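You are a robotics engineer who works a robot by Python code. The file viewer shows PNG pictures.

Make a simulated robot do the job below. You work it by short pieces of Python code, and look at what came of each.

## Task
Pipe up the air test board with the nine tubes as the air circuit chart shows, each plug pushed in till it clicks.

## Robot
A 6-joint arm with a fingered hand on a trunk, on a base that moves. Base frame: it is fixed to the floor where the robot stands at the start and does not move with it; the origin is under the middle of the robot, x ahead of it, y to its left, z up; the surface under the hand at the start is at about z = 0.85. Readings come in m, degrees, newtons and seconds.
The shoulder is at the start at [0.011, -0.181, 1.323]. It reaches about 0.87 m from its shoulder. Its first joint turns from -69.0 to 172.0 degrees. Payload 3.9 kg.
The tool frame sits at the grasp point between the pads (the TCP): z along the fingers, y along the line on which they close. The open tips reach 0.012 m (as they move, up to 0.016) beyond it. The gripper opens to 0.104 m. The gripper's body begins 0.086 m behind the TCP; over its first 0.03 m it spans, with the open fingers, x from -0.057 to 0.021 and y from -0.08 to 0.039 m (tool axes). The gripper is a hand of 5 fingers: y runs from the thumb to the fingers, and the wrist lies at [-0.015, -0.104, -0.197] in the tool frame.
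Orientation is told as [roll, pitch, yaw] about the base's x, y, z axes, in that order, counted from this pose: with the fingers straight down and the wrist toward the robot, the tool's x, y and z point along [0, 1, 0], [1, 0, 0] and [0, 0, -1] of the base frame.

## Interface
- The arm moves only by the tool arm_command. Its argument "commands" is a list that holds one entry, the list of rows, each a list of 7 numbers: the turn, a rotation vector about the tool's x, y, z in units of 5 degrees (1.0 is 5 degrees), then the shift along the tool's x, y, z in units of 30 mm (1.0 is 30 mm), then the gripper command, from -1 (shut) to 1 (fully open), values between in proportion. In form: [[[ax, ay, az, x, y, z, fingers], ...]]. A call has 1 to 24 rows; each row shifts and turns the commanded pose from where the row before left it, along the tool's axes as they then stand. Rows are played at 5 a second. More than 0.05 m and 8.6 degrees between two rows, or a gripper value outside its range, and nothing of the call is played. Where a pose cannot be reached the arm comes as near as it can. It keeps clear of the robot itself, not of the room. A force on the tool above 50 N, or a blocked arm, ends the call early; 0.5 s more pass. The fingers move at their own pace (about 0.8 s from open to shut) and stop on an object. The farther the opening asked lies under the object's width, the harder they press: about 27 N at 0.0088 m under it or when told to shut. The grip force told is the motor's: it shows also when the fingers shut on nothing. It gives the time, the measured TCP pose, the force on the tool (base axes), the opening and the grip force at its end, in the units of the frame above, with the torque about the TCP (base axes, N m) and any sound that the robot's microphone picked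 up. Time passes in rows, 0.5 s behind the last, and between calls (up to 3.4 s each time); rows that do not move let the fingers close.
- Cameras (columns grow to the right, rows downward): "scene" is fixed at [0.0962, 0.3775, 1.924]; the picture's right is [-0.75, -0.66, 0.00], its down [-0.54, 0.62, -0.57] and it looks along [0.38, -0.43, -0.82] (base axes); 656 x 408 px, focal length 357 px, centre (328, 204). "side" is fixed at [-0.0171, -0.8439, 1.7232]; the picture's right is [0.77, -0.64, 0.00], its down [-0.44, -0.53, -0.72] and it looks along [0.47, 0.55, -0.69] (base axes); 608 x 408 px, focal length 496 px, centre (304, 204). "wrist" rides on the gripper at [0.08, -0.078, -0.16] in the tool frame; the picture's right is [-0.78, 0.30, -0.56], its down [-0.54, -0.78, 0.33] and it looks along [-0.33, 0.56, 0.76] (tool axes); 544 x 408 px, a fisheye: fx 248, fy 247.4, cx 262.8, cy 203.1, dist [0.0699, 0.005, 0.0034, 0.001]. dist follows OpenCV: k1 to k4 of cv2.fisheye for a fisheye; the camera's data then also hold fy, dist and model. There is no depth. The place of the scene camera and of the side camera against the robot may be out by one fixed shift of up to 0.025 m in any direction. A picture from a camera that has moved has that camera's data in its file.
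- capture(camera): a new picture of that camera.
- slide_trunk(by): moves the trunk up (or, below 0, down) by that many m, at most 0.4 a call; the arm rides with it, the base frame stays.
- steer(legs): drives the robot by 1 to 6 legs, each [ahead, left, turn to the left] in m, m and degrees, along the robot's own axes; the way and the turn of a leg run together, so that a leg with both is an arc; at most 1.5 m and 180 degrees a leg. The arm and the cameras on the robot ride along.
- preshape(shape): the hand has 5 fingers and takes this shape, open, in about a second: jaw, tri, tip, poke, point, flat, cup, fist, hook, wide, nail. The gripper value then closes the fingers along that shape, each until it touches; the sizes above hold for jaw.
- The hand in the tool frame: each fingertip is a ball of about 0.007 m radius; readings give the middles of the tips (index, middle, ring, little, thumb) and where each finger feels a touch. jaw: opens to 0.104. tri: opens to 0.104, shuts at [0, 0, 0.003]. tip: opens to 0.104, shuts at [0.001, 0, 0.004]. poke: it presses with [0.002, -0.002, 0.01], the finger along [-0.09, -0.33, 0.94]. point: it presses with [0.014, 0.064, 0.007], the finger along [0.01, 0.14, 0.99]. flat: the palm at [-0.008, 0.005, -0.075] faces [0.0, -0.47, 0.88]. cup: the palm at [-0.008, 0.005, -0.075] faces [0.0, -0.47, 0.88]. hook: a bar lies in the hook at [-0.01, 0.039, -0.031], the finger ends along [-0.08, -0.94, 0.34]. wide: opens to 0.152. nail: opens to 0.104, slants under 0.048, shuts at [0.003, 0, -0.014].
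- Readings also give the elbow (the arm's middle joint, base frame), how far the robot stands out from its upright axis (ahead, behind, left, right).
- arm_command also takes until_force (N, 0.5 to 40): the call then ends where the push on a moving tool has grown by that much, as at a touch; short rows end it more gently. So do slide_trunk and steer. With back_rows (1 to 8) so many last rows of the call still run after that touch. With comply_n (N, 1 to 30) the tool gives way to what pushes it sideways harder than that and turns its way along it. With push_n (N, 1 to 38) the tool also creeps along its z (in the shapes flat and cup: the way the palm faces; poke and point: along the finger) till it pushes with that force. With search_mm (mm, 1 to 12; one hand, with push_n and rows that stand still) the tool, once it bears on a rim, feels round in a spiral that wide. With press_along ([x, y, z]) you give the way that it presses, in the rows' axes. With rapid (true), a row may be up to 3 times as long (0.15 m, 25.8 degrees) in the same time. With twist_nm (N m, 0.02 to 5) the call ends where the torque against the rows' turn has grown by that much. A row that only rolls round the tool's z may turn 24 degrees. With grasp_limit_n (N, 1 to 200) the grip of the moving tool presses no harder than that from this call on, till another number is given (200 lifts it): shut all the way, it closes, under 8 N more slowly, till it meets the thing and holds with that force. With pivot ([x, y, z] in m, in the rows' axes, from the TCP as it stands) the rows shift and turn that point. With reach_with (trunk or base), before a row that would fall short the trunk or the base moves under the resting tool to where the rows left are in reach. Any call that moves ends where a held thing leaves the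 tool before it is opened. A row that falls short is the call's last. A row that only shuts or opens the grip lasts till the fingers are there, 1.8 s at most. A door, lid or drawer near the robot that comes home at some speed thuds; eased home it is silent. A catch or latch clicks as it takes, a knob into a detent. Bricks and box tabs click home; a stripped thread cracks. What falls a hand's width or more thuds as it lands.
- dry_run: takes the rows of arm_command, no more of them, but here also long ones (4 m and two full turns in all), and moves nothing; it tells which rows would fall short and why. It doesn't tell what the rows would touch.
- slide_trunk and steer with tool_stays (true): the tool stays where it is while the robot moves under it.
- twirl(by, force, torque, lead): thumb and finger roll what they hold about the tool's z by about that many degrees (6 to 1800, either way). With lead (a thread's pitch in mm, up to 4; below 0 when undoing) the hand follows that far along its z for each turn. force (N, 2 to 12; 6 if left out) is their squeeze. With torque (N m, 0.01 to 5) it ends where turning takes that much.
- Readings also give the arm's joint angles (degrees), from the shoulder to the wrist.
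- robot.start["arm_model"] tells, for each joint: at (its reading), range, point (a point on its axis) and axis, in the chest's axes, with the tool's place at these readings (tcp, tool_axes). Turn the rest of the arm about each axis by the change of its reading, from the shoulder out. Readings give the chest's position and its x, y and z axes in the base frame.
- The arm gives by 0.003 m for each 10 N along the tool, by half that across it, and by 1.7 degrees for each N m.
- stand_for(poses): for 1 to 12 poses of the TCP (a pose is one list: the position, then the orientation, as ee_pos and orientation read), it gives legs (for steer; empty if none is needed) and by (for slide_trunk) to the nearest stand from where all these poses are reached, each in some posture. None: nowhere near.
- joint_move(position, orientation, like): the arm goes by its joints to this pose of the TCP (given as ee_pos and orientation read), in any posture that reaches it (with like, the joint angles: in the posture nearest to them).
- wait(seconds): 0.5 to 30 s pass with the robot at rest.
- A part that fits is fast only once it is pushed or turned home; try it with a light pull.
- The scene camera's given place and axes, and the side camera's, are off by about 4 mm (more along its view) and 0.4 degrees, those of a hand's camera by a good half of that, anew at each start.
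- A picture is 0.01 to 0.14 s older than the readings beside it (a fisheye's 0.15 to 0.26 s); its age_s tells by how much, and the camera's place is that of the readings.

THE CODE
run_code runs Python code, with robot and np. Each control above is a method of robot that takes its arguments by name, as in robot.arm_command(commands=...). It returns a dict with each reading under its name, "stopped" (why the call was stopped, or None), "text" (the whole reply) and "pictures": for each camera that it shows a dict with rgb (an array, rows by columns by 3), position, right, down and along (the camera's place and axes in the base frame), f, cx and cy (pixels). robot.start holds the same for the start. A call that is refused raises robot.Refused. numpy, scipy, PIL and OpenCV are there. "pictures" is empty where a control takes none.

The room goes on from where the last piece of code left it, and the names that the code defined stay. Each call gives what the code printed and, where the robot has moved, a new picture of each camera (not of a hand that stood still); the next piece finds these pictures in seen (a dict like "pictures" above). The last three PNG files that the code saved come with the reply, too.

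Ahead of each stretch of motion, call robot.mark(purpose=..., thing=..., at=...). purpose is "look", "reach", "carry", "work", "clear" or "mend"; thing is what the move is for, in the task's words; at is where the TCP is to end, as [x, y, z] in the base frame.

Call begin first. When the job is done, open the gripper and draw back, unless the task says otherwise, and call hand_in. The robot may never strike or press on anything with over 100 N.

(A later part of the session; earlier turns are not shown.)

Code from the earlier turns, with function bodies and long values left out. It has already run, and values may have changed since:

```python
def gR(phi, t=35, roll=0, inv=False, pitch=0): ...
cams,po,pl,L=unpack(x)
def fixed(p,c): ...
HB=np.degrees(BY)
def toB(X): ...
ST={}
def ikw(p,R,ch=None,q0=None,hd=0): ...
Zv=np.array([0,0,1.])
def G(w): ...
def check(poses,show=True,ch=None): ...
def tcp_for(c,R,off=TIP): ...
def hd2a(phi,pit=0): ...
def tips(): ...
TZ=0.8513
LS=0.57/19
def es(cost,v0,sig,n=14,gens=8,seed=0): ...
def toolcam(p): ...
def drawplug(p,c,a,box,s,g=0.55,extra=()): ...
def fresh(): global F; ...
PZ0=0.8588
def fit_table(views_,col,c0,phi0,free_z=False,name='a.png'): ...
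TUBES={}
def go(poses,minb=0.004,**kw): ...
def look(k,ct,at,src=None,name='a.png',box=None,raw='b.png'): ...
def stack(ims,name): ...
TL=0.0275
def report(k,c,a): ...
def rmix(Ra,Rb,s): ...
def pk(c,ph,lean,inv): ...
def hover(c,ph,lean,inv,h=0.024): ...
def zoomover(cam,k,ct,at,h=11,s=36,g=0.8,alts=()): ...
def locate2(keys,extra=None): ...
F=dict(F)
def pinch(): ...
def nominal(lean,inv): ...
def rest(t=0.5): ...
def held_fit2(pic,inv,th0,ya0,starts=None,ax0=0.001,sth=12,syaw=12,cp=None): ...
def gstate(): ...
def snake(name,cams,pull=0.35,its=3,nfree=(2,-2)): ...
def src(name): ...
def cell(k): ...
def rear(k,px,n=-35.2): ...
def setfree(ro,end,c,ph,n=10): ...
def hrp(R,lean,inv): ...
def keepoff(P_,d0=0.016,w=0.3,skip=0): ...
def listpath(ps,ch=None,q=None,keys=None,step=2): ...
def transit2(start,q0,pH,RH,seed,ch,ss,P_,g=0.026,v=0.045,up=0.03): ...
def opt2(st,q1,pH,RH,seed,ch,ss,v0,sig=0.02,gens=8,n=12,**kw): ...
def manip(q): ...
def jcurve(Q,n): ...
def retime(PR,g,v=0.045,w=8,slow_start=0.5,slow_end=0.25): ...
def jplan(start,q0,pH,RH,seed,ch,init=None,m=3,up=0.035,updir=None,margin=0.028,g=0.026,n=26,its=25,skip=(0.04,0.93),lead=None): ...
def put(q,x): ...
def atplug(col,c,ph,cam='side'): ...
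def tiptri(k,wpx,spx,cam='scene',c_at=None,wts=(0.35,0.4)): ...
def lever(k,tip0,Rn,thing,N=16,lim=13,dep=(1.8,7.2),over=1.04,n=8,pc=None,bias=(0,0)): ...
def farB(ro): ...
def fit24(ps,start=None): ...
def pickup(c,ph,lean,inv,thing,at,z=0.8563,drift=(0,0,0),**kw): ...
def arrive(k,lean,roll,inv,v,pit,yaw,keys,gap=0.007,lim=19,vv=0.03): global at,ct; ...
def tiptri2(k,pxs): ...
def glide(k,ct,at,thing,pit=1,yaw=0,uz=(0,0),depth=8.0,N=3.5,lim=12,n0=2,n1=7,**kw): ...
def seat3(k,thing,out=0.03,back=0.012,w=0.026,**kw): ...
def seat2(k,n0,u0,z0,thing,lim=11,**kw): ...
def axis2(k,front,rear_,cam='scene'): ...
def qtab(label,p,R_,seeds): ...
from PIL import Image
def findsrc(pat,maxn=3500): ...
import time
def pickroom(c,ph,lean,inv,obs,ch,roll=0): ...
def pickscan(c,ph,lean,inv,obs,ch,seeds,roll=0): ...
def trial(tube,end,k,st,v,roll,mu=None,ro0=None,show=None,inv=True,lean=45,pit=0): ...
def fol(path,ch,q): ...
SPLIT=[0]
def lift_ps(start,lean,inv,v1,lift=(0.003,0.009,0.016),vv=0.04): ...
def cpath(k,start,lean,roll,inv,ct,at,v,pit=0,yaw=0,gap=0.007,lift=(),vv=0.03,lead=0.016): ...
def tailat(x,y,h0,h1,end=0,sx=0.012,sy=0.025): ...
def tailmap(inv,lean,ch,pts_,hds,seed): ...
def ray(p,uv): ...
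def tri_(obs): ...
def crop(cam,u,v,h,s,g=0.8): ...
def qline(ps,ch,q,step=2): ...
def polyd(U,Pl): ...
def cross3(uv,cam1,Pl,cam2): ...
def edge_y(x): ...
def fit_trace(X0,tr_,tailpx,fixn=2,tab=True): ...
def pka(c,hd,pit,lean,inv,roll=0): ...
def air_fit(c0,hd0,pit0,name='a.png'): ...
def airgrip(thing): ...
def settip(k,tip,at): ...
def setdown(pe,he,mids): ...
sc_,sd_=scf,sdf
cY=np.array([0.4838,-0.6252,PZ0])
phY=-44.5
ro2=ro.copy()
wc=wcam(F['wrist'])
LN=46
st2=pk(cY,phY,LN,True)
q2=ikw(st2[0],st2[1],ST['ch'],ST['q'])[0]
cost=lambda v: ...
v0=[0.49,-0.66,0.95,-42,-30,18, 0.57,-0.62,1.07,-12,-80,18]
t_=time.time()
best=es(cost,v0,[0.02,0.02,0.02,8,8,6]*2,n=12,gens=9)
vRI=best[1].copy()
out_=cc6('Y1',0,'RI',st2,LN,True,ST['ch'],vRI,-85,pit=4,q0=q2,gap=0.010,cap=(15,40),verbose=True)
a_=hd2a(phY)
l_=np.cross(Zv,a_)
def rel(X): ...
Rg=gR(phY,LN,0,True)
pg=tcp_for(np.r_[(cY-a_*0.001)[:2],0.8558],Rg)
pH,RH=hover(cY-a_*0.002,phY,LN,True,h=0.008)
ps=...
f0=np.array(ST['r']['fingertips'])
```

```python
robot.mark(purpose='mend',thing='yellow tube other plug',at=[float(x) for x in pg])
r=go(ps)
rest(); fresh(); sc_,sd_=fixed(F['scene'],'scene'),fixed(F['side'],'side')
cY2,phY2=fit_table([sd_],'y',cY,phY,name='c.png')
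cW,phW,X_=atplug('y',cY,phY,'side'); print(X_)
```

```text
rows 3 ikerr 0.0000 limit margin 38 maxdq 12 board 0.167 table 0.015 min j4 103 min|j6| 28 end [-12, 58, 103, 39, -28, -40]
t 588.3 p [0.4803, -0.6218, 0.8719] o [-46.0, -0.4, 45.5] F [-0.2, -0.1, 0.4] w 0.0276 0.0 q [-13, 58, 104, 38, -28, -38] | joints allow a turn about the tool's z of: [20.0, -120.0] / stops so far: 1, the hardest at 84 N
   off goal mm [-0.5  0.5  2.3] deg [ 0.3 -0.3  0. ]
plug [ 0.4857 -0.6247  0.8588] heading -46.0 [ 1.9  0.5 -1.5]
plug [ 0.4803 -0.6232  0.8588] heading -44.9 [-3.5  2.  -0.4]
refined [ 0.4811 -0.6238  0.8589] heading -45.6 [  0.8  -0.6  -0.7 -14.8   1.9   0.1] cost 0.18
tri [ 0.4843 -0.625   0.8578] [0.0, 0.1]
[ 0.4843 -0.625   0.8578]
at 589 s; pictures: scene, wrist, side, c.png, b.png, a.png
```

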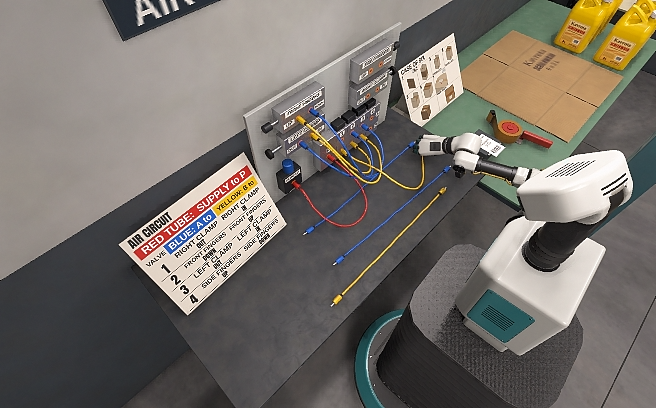

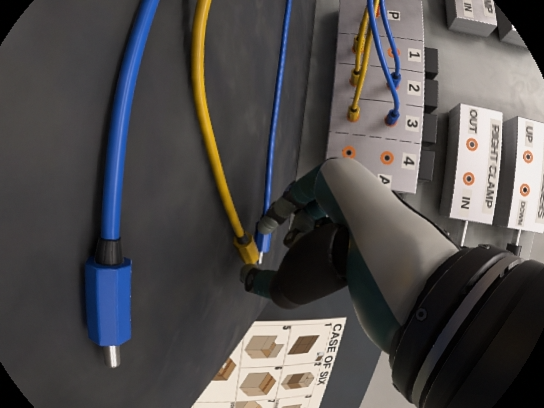

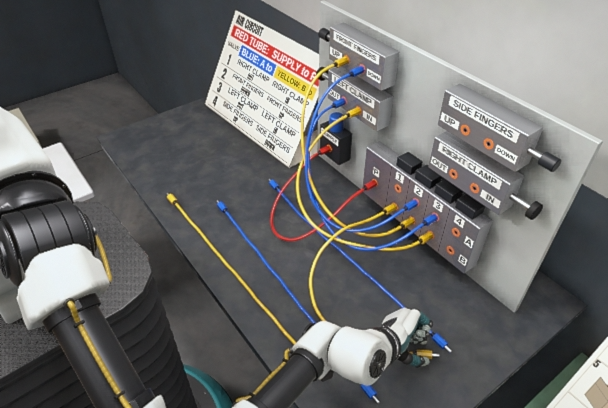

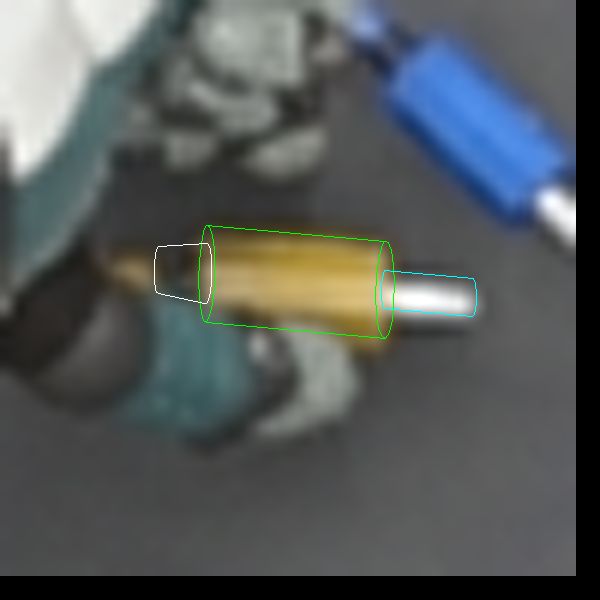

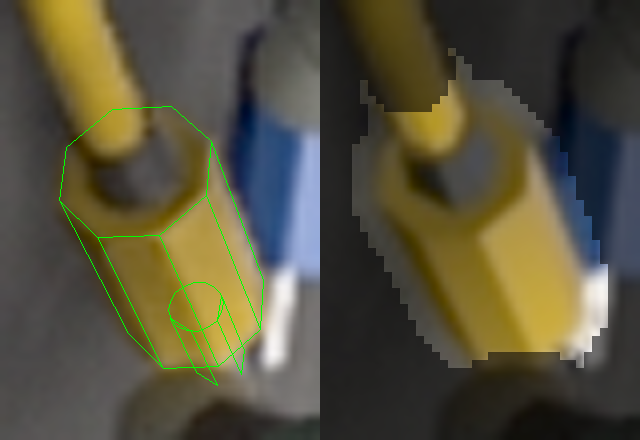

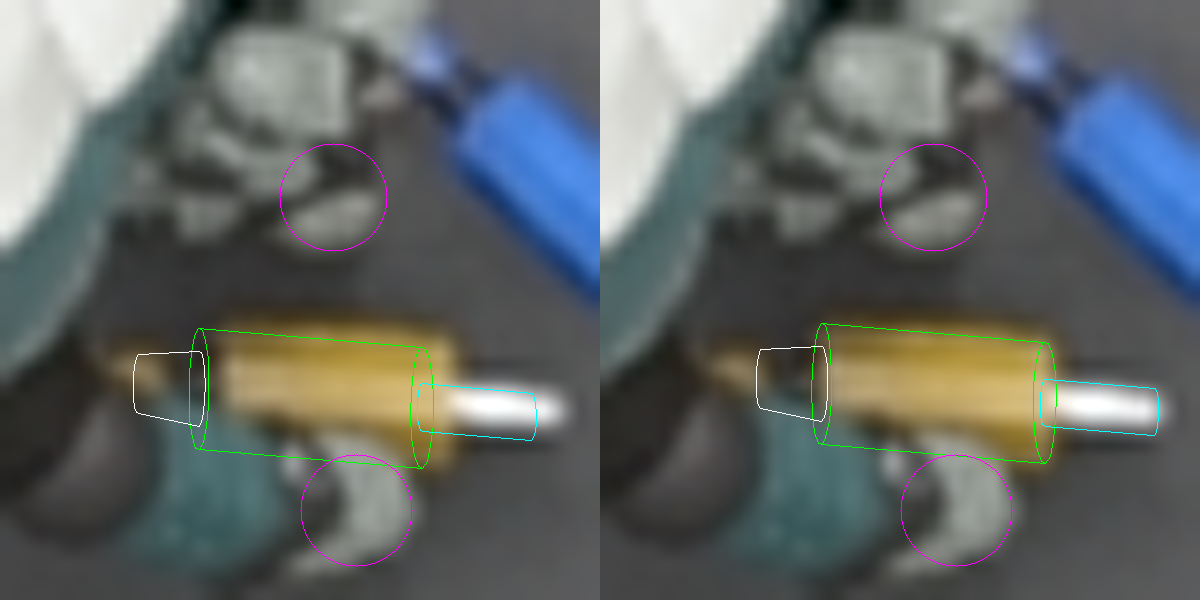

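```python
cY=np.array([0.4843,-0.6253,PZ0]); phY=-45.0
pRI=out_[0][-1][0]
ok=pickup(cY,phY,LN,True,'yellow tube other plug',pRI,z=0.8558)
print(ok)
if ok:
    fresh(); (ct,at),im=held_fit2(F['wrist'],True,LN,0,cp=pinch()); stack([im],'b.png'); print(ct*1000,at)
```

```text
rows 7 ikerr 0.0000 limit margin 41 maxdq 2 board 0.166 table 0.007 min j4 102 min|j6| 28 end [-11, 55, 102, 39, -29, -43]
t 591.5 p [0.4782, -0.6213, 0.8611] o [-46.0, 0.1, 45.0] F [0.8, 0.8, 2.4] w 0.0171 4.2 q [-12, 56, 103, 37, -29, -40] | mean force: [0.1, 0.76, 2.46] / touch: [[0.0006, 0.0101, 0.0054], -, -, -, [0.0014, -0.0092, 0.0046]] / joints allow a turn about the tool's z of: [20.0, -120.0] / stops so far: 1, the hardest at 84 N
   off goal mm [-3.5  2.1  2.5] deg [-0.1  0.1  0. ]
tips [0.001, 0.0125, 0.0037] [-0.0001, -0.0128, 0.0023]
t 591.5 w 17.1 g 4.2 tips 25.3 [ 1.  12.5  3.7] [ -0.1 -12.8   2.3] [[0.0006, 0.0101, 0.0054], -, -, -, [0.0014, -0.0092, 0.0046]]
t 592.9 p [0.4804, -0.6215, 0.876] o [-45.9, 0.2, 45.0] F [-0.6, 0.0, -0.3] w 0.0134 4.4 q [-13, 59, 105, 36, -29, -36] | touch: [[-0.001, 0.0078, 0.003], -, -, -, [0.0017, -0.0071, 0.0036]] / joints allow a turn about the tool's z of: [30.0, -120.0] / stops so far: 1, the hardest at 84 N
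   off goal mm [ 2.2 -0.2 -1.1] deg [-0.   0.1 -0. ]
t 592.9 w 13.4 g 4.4 tips 25.8 [ 0.4 13.   3.9] [ -0.1 -12.8   2.3] [[-0.001, 0.0078, 0.003], -, -, -, [0.0017, -0.0071, 0.0036]]
True
held [-0.3  1.   4.1 39.4 -1.9 31. ] cost 0.150 [(1.0, 39.5, -1.8), (1.0, 39.4, -2.0), (1.0, 39.4, -2.0), (1.01, 39.2, -2.0)]
[-0.2831  0.9857  4.1255] [-0.7727 -0.034   0.6339]
at 593 s; pictures: scene, wrist, side, b.png
```

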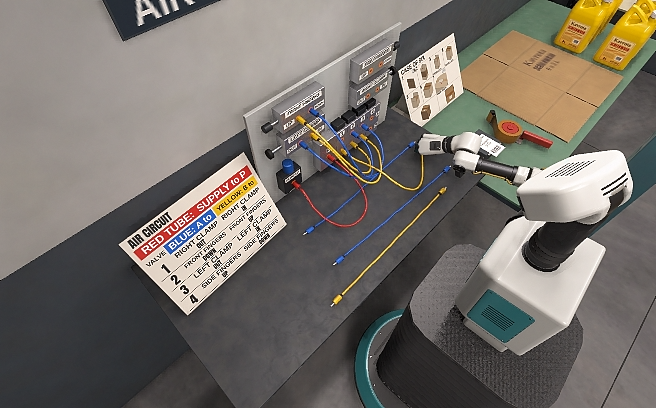

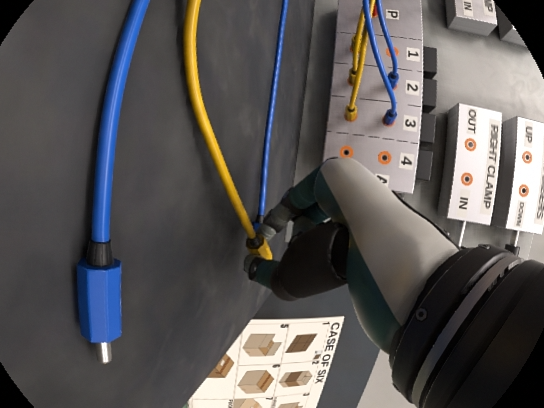

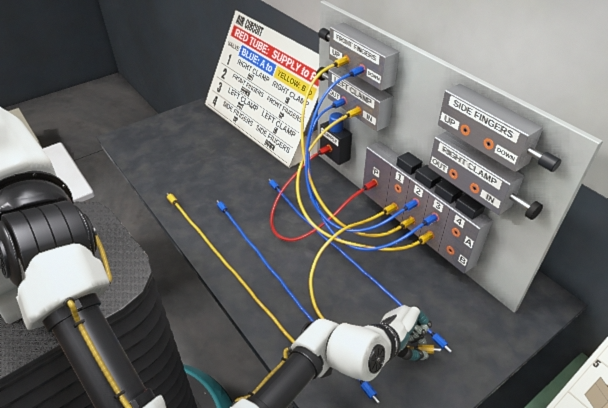

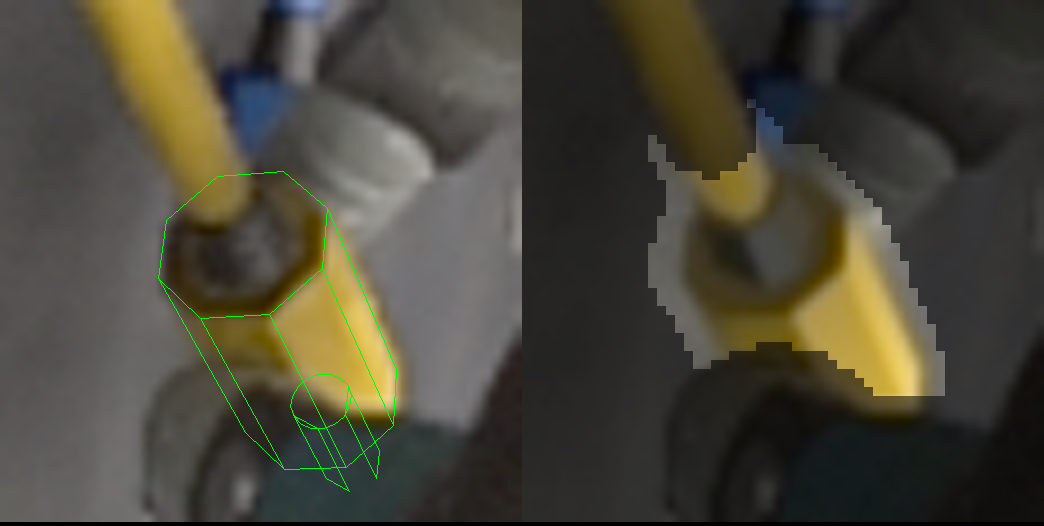

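```python
LN=40
roY=TUBES['Y1'].copy(); ctn,atn=nominal(LN,True); c1=ST['p']+ST['R']@(ctn+atn*0.003); a1=ST['R']@atn
c0=roY.X[1].copy(); aa=(roY.X[0]-roY.X[1])/LS
for s in np.linspace(0,1,6)[1:]:
    a=aa+(a1-aa)*s; roY.hold(0,c0+(c1-c0)*s,a/np.linalg.norm(a)); roY.step()
st2=(ST['p'].copy(),ST['R'].copy()); q2=ST['q'].copy()
cost=lambda v: cc6('Y1',0,'RI',st2,LN,True,ST['ch'],v,-85,pit=10,q0=q2,gap=0.012,cap=(13,40),ro0=roY,lift=())
v0=vRI.copy(); v0[2]=0.915; v0[5]=22
print(cost(v0)); best=es(cost,v0,[0.012,0.012,0.012,6,6,5]*2,n=12,gens=8); print(best[0],best[1].round(3).tolist())
vRI=best[1].copy(); out_=cc6('Y1',0,'RI',st2,LN,True,ST['ch'],vRI,-85,pit=10,q0=q2,gap=0.012,cap=(13,40),ro0=roY,lift=(),verbose=True)
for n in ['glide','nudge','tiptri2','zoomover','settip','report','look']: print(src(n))
```

```text
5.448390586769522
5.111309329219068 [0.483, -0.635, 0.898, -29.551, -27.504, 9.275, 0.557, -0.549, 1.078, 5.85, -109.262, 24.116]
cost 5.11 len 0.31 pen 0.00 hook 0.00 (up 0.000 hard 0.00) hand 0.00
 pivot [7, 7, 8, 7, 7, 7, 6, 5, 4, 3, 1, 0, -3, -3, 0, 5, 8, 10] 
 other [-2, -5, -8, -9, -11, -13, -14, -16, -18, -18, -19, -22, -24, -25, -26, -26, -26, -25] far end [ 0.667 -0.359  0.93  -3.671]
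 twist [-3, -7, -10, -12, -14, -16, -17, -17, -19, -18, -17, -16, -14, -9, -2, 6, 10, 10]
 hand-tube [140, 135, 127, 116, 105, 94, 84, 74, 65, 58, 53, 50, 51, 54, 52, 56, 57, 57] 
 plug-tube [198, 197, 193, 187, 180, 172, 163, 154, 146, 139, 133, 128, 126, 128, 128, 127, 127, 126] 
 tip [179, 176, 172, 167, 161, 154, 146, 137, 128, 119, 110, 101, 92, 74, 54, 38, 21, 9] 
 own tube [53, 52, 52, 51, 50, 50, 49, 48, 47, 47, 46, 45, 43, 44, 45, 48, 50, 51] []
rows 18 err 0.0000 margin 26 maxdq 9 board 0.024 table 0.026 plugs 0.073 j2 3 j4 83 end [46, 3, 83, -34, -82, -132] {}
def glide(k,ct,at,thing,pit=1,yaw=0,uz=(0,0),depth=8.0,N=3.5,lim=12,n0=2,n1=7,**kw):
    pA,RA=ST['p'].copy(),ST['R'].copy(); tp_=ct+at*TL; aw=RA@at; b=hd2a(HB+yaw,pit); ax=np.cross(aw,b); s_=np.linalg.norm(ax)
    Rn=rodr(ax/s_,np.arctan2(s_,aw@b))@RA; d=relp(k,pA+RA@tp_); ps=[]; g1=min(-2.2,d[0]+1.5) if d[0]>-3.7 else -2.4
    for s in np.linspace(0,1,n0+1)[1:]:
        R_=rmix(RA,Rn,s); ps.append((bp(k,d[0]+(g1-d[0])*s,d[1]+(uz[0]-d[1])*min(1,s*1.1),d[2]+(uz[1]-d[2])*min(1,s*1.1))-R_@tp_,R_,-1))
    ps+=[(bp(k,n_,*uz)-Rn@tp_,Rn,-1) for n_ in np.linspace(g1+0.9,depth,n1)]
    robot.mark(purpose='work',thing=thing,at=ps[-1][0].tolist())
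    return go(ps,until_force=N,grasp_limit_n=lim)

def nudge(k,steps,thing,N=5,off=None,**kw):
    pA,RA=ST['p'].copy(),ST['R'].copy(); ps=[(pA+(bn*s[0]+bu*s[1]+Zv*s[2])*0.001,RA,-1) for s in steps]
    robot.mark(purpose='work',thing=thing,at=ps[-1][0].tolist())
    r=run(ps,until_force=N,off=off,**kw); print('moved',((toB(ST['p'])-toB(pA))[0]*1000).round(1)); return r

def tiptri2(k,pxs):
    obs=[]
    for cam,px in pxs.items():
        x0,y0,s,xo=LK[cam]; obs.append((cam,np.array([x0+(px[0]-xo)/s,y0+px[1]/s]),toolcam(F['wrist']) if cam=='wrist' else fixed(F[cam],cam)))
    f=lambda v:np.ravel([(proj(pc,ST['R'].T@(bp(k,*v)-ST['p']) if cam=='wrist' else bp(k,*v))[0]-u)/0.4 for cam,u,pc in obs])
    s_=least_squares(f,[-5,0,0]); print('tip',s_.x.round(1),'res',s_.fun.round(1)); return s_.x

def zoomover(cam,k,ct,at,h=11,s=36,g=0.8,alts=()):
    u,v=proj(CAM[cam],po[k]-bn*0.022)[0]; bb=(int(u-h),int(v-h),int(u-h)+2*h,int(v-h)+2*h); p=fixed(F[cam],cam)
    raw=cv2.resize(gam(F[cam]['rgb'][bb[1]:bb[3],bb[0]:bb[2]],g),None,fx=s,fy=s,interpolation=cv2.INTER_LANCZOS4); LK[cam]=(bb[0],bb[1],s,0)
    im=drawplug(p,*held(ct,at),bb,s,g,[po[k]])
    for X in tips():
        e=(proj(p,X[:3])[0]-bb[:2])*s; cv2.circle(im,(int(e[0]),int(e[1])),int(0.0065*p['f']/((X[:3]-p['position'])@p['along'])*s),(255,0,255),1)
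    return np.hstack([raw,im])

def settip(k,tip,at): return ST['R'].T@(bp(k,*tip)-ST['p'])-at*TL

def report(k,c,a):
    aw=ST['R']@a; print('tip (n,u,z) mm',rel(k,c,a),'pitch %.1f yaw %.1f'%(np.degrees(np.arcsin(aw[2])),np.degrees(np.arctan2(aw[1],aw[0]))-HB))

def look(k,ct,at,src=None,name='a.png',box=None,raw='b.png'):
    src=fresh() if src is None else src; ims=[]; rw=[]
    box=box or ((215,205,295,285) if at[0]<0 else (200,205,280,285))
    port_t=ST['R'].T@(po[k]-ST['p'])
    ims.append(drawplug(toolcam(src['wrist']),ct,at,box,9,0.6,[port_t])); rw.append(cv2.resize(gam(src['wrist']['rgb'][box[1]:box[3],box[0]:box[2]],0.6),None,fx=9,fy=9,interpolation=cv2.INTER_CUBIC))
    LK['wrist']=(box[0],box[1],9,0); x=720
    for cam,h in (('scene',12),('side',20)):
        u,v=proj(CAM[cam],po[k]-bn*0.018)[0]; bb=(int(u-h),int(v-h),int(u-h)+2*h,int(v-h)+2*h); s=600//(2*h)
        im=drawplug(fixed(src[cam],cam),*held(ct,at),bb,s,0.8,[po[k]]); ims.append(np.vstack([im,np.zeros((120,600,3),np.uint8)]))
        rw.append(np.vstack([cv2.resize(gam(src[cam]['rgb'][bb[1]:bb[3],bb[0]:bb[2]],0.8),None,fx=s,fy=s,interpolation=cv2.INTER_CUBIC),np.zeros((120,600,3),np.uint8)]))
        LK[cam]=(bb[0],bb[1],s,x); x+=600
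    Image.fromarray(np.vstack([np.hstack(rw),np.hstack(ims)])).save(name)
at 593 s; pictures: a.png
```

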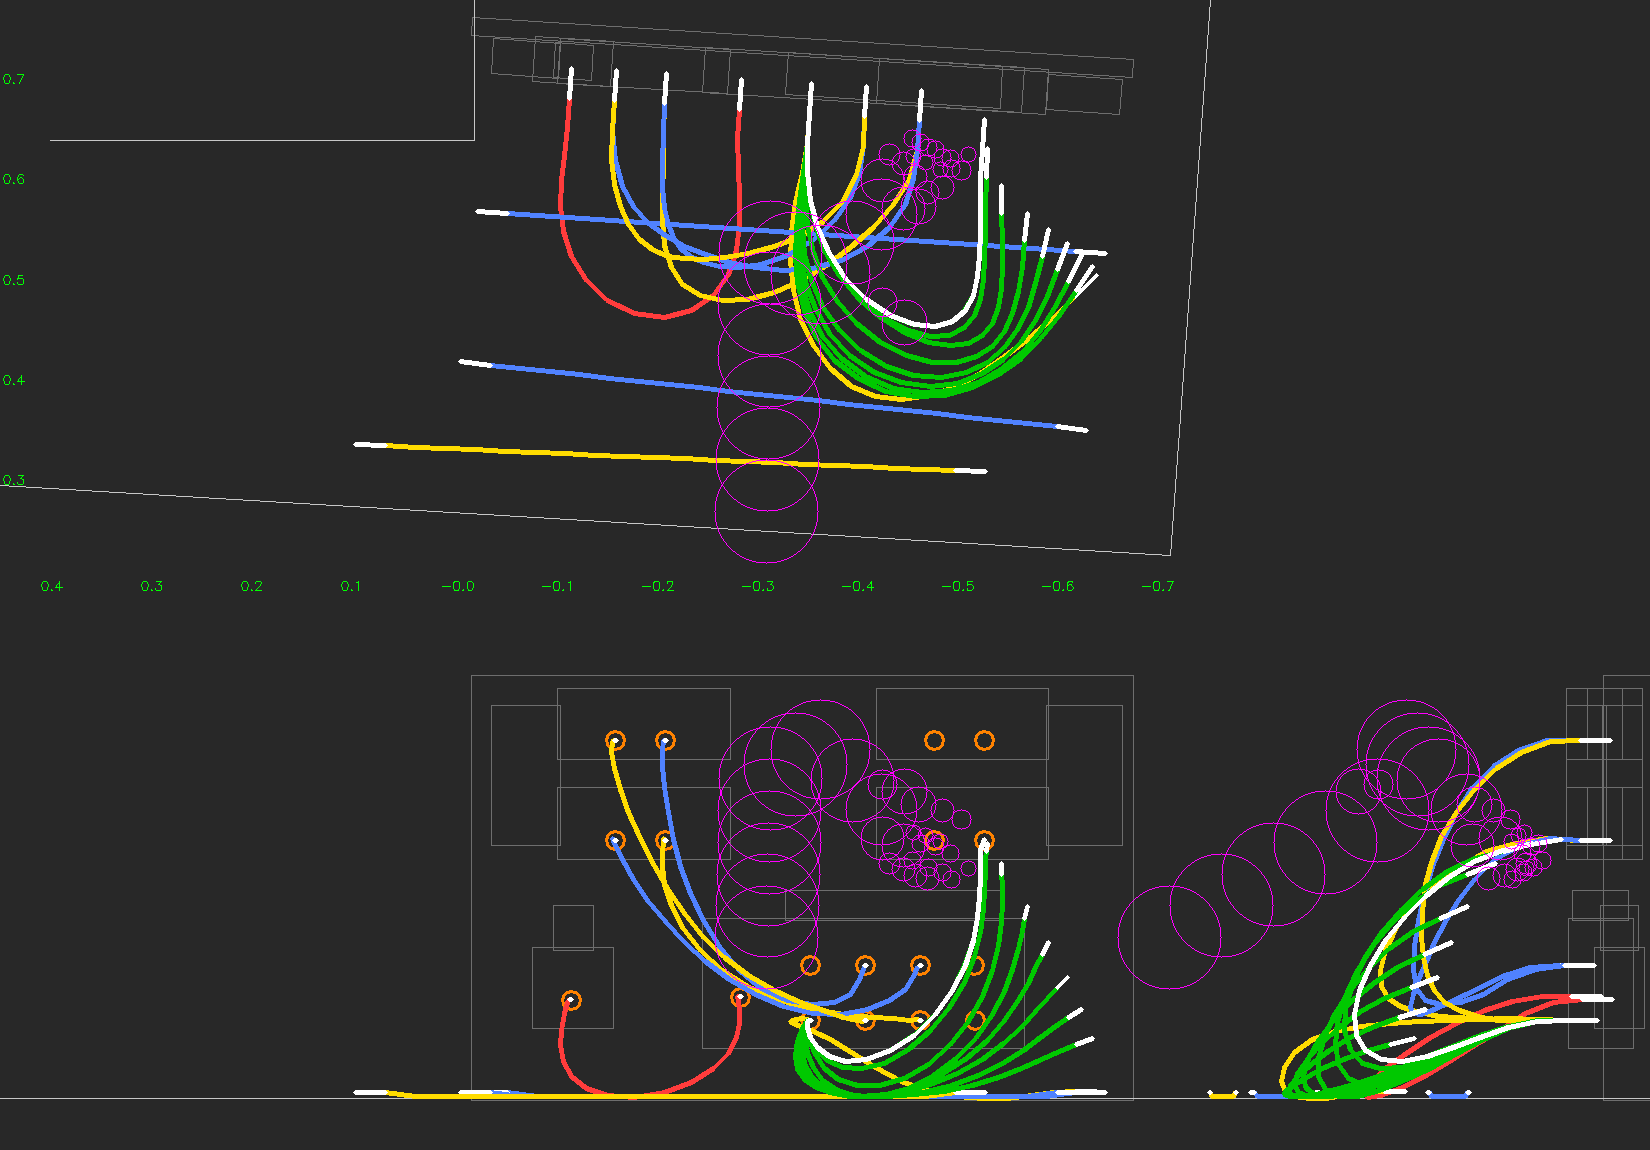

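```python
robot.mark(purpose='carry',thing='yellow tube other plug',at=[float(x) for x in out_[0][-1][0]])
r=arrive('RI',LN,-85,True,vRI,10,0,['RI','RO','SU','SD','A4','B4'],gap=0.013,lim=15)
```

```text
rows 18 ikerr 0.0000 limit margin 26 maxdq 9 board 0.025 table 0.026 min j4 84 min|j6| 32 end [46, 3, 84, -34, -82, -132]
t 597.5 p [0.63, -0.529, 1.1071] o [-104.2, 79.0, 22.7] F [-0.2, 0.3, 1.2] w 0.013 7.3 q [46, 3, 84, -34, -82, -133] | touch: [[-0.0005, 0.0079, 0.0035], -, -, -, [-0.001, -0.0068, 0.0034]] / joints allow a turn about the tool's z of: [90.0, -80.0] / stops so far: 1, the hardest at 84 N
   off goal mm [ 1.2 -0.   2.4] deg [-0.2  0.1  0.1]
t 597.5 w 13.0 g 7.3 tips 24.6 [ 0.7 11.8  3.8] [ -0.1 -12.8   2.3] [[-0.0005, 0.0079, 0.0035], -, -, -, [-0.001, -0.0068, 0.0034]]
t 598.1 w 13.0 g 7.2 tips 24.6 [ 0.7 11.8  3.8] [ -0.1 -12.8   2.3] [[-0.0003, 0.0083, 0.0025], -, -, -, [-0.0002, -0.007, 0.003]]
hand [ 0.6323 -0.529   1.1064] shift [1.6 1.5 0.3] ['SD', 'A4', 'B4']
held [-1.9 -0.3  3.8 35.  -3.7 34.8] cost 0.339 [(1.0, 35.4, -3.5), (1.0, 35.9, -3.1), (1.02, 33.8, -4.4), (1.04, 38.5, -0.3)]
Traceback (most recent call last):
  File "code430", line 2, in <module>
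    r=arrive('RI',LN,-85,True,vRI,10,0,['RI','RO','SU','SD','A4','B4'],gap=0.013,lim=15)
  File "code330", line 14, in arrive
    (ct,at),im=held_fit2(F['wrist'],inv,lean,0,cp=pinch()); stack([im],'b.png'); report(k,ct,at); look(k,ct,at,F)
                                                                                 ~~~~~~^^^^^^^^^
  File "code86", line 38, in report
    aw=ST['R']@a; print('tip (n,u,z) mm',rel(k,c,a),'pitch %.1f yaw %.1f'%(np.degrees(np.arcsin(aw[2])),np.degrees(np.arctan2(aw[1],aw[0]))-HB))
                                         ~~~^^^^^^^
TypeError: rel() takes 1 positional argument but 3 were given
at 598 s; pictures: scene, wrist, side, b.png
```

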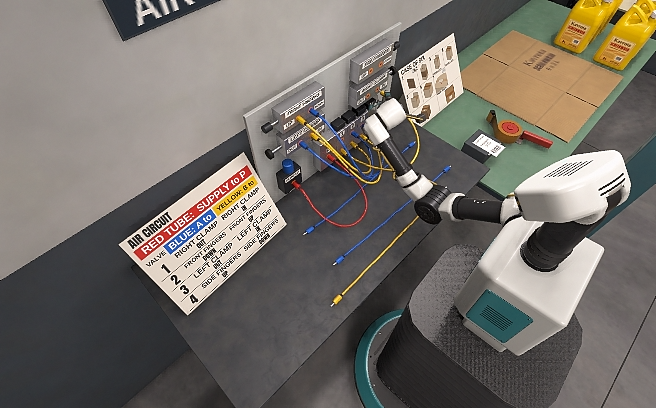

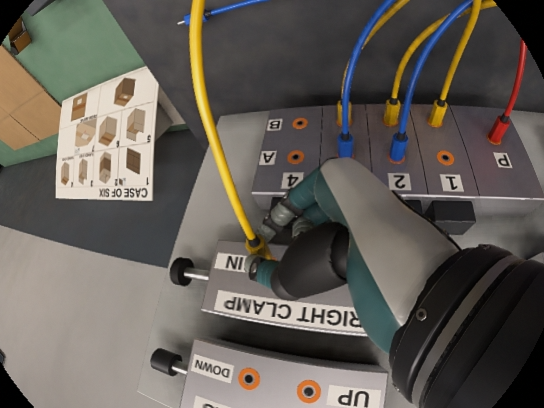

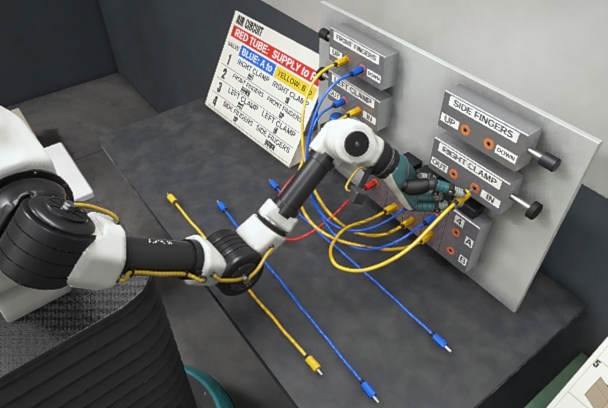

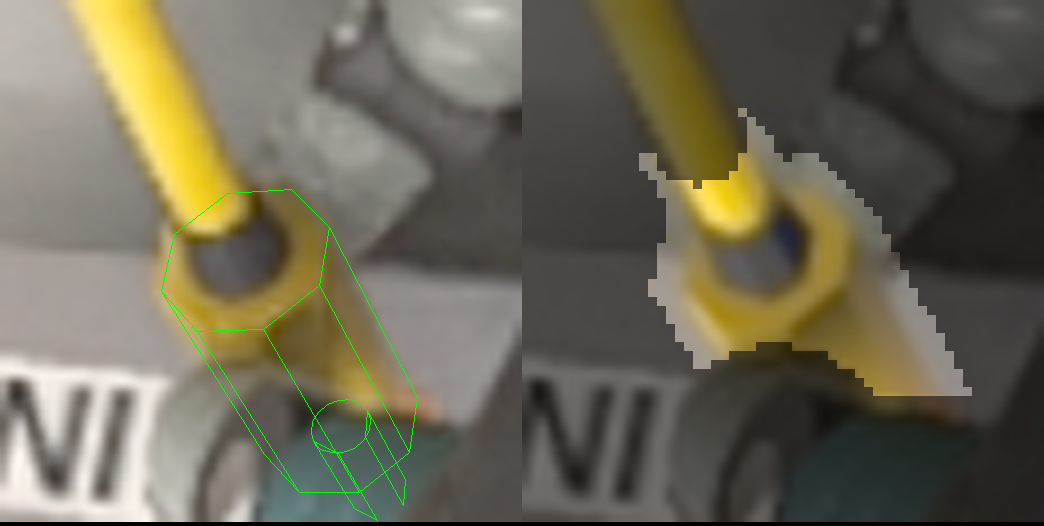

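```python
def rel(k,ct,at): return ((toB(ST['p']+ST['R']@(ct+at*TL))-toB(po[k]))[0]*1000).round(1)
report('RI',ct,at); look('RI',ct,at,F)
print(ct*1000,at)
```

```text
tip (n,u,z) mm [-7.6  3.4  3.5] pitch 14.1 yaw 4.9
[-1.8547 -0.3178  3.8188] [-0.8173 -0.0642  0.5726]
at 598 s; pictures: a.png
```

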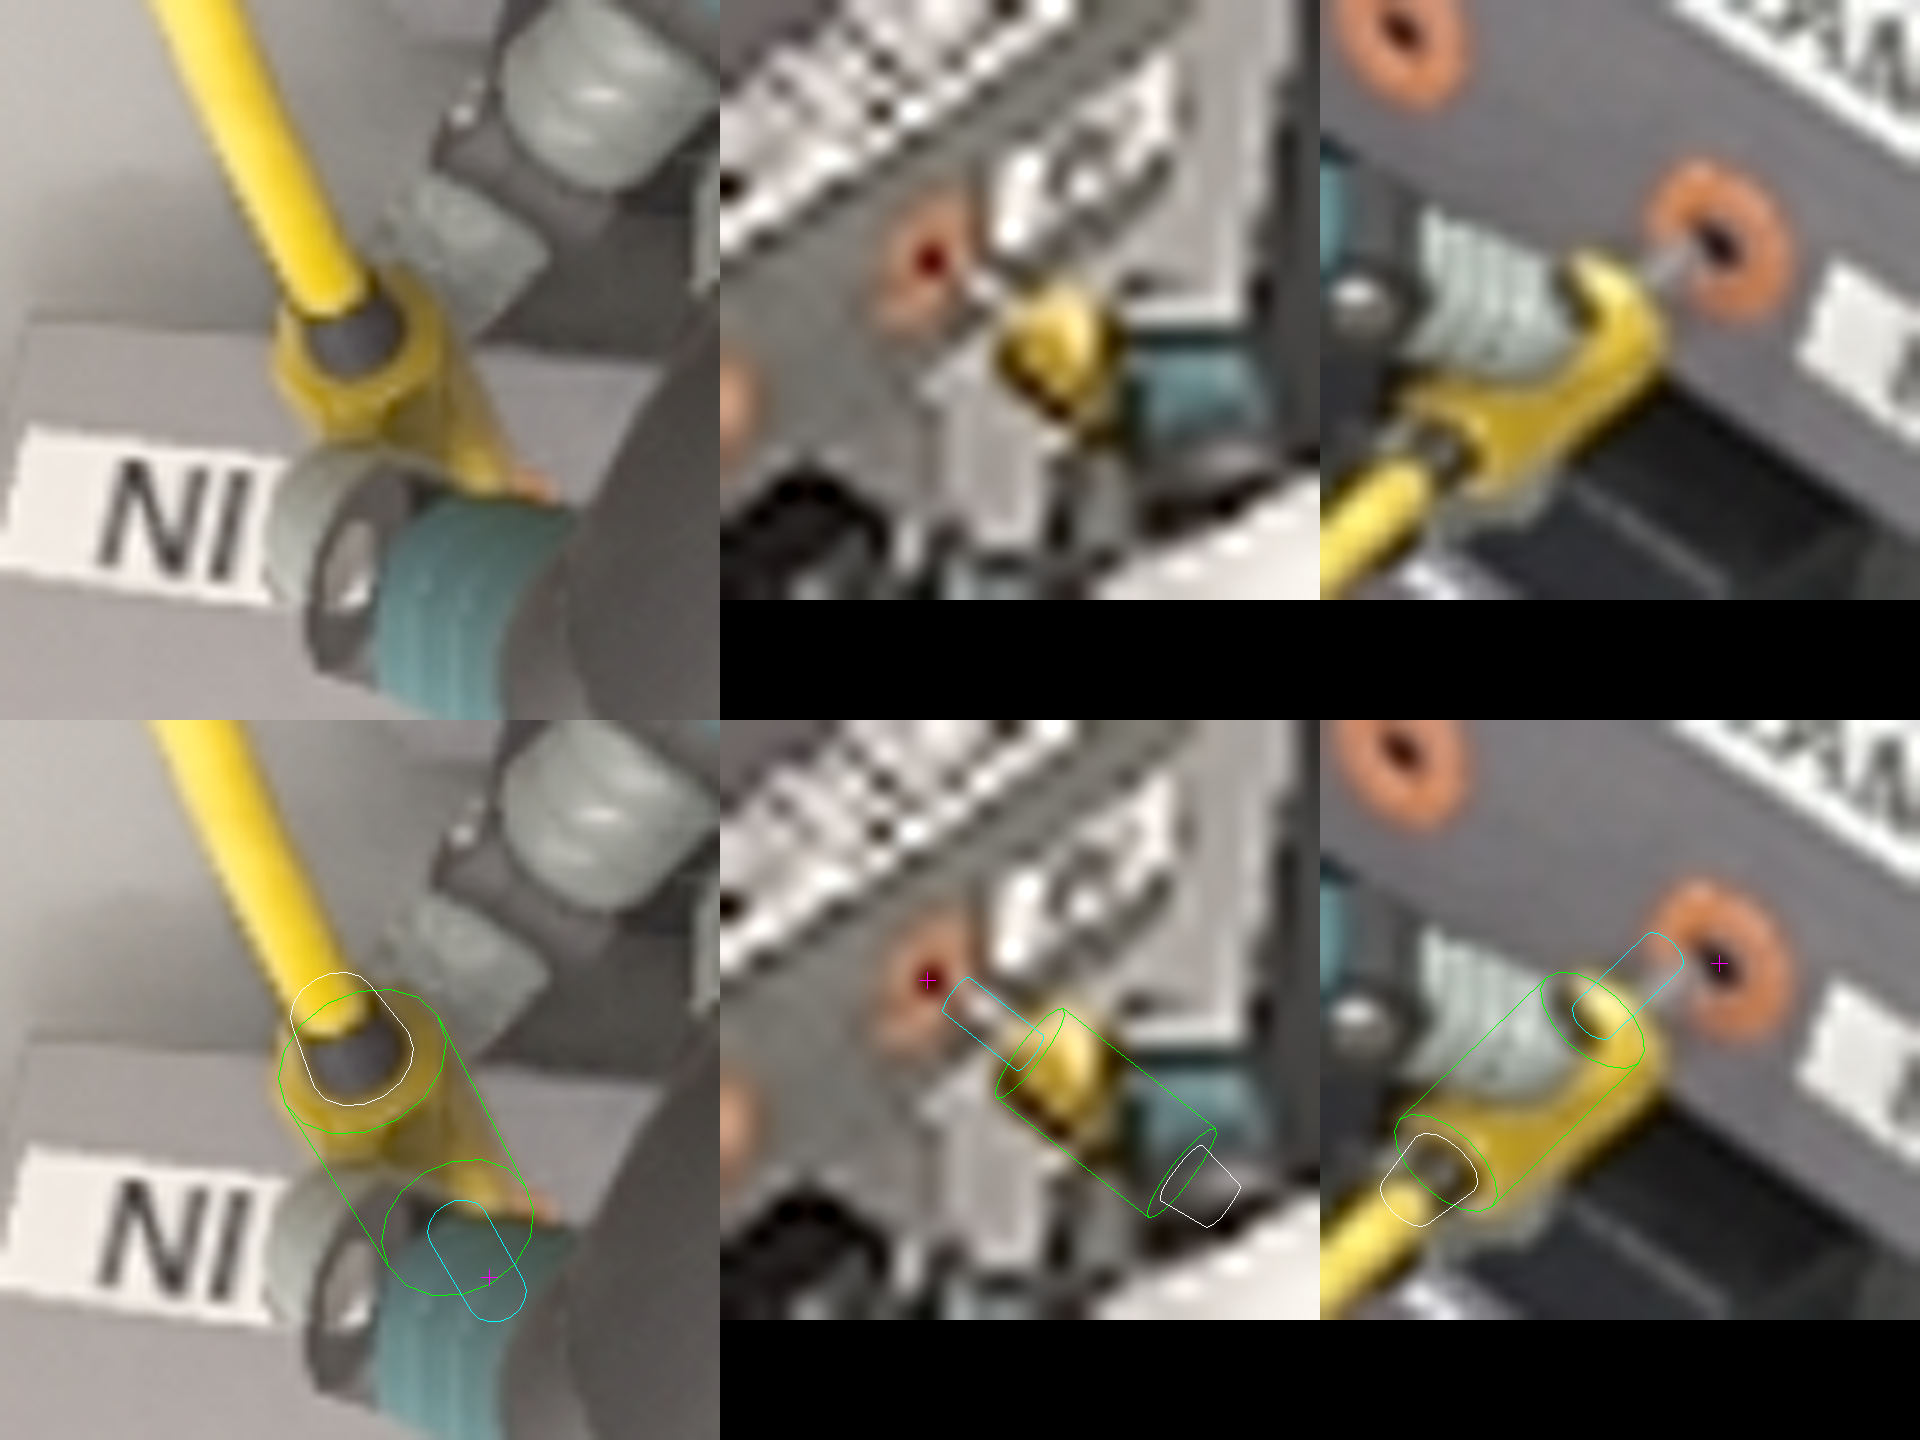

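```python
t1=tiptri2('RI',{'side':(1679,255),'scene':(960,270)})
at2=ST['R'].T@hd2a(HB+1.5,11.5)
ct2=settip('RI',t1,at2)
print(ct2*1000,at2)
A_=zoomover('side','RI',ct2,at2,h=18,s=22); B_=zoomover('scene','RI',ct2,at2,h=11,s=36)
Image.fromarray(np.vstack([A_,B_])).save('a.png')
Image.fromarray(drawplug(toolcam(F['wrist']),ct2,at2,(215,205,295,285),9,0.6,[ST['R'].T@(po['RI']-ST['p'])])).save('b.png')
```

```text
tip [-6.9  0.8  1.5] res [ 0.2 -0.3  0.3  0.6]
[-1.256  0.413  4.821] [-0.7823 -0.0237  0.6225]
at 598 s; pictures: a.png, b.png
```

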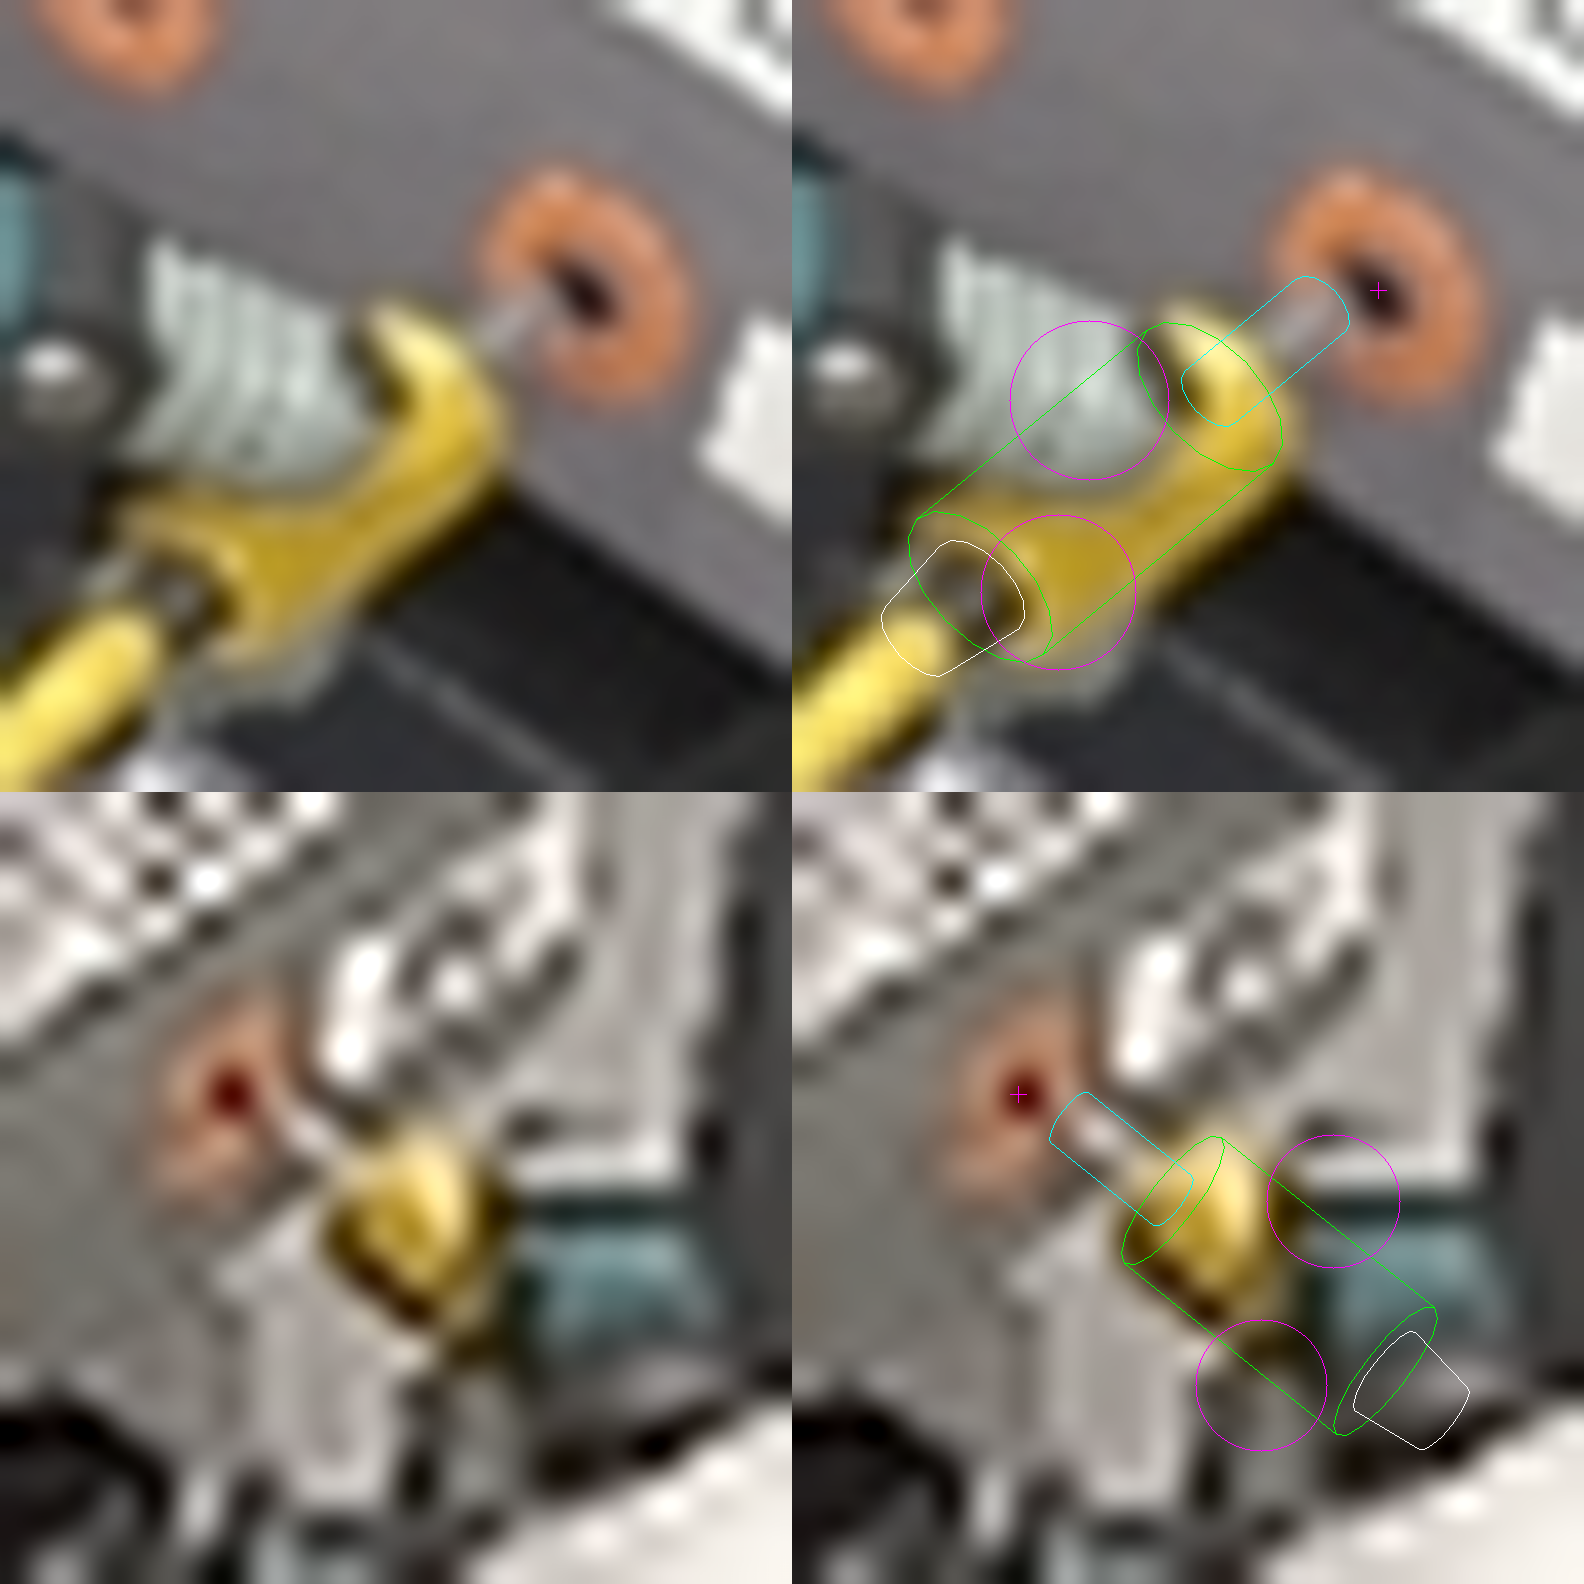

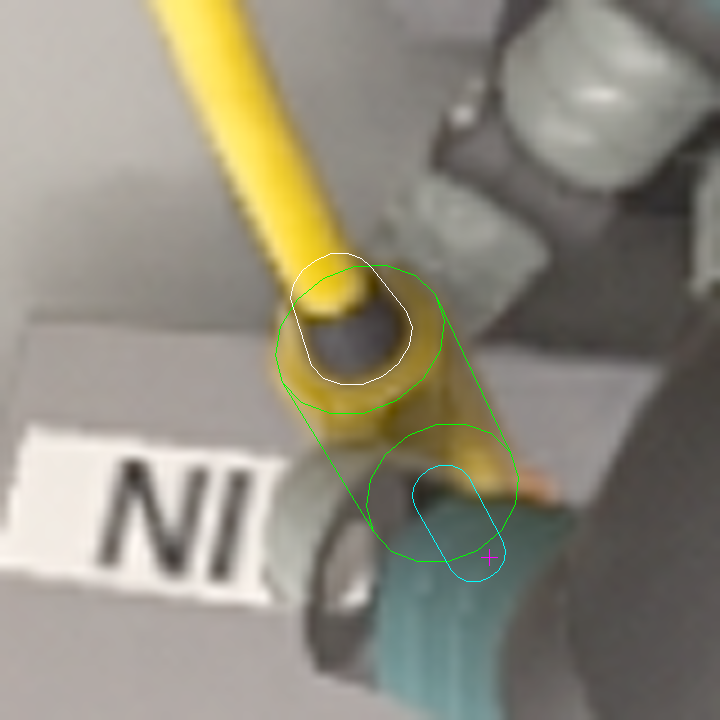

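```python
at=at2; ct=settip('RI',(-6.5,0.6,1.4),at)
r=glide('RI',ct,at,'yellow tube other plug',pit=3,yaw=0,uz=(0,0),depth=8,N=4,lim=14)
gstate(); rest(); fresh(); gstate(); print(ST['r']['wrist_force']); locate2(['RO','SU','SD','A4','B4']); report('RI',ct,at)
A_=zoomover('side','RI',ct,at,h=18,s=22); B_=zoomover('scene','RI',ct,at,h=11,s=36)
Image.fromarray(np.vstack([A_,B_])).save('a.png')
```

```text
rows 9 ikerr 0.0000 limit margin 26 maxdq 4 board 0.008 table 0.124 min j4 73 min|j6| 86 end [53, 3, 73, -34, -87, -135]
t 600.5 p [0.6395, -0.5308, 1.1081] o [-57.7, 84.7, 67.2] F [-1.1, 0.0, -0.1] w 0.0125 10.3 q [53, 2, 75, -35, -88, -135] | touch: [[0.0004, 0.0075, 0.0025], -, -, -, [0.0011, -0.0076, 0.003]] / joints allow a turn about the tool's z of: [100.0, -70.0] / stops so far: 1, the hardest at 84 N / stopped in row 9: the force on the tool changed by as much as was asked; the commanded pose now lies on the row's line, as far along as the tool got
   off goal mm [-6.9 -1.1 -1.6] deg [ 0.2 -0.1 -0.1]
t 600.5 w 12.5 g 10.3 tips 23.7 [ 0.7 11.8  3.8] [  1.1 -11.9   2.1] [[0.0004, 0.0075, 0.0025], -, -, -, [0.0011, -0.0076, 0.003]]
t 601.0 w 13.8 g 6.3 tips 24.8 [ 1.  11.8  3.3] [  0.6 -13.    3. ] [[0.0008, 0.0081, 0.0023], -, -, -, [0.0007, -0.0071, 0.0036]]
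[-1.2, 0.5, 0.1]
hand [ 0.6424 -0.5291  1.1088] shift [2.  1.9 0.8] ['SD', 'A4', 'B4']
tip (n,u,z) mm [ 4.   0.3 -0.8] pitch 3.2 yaw -0.1
at 601 s; pictures: scene, wrist, side, a.png
```

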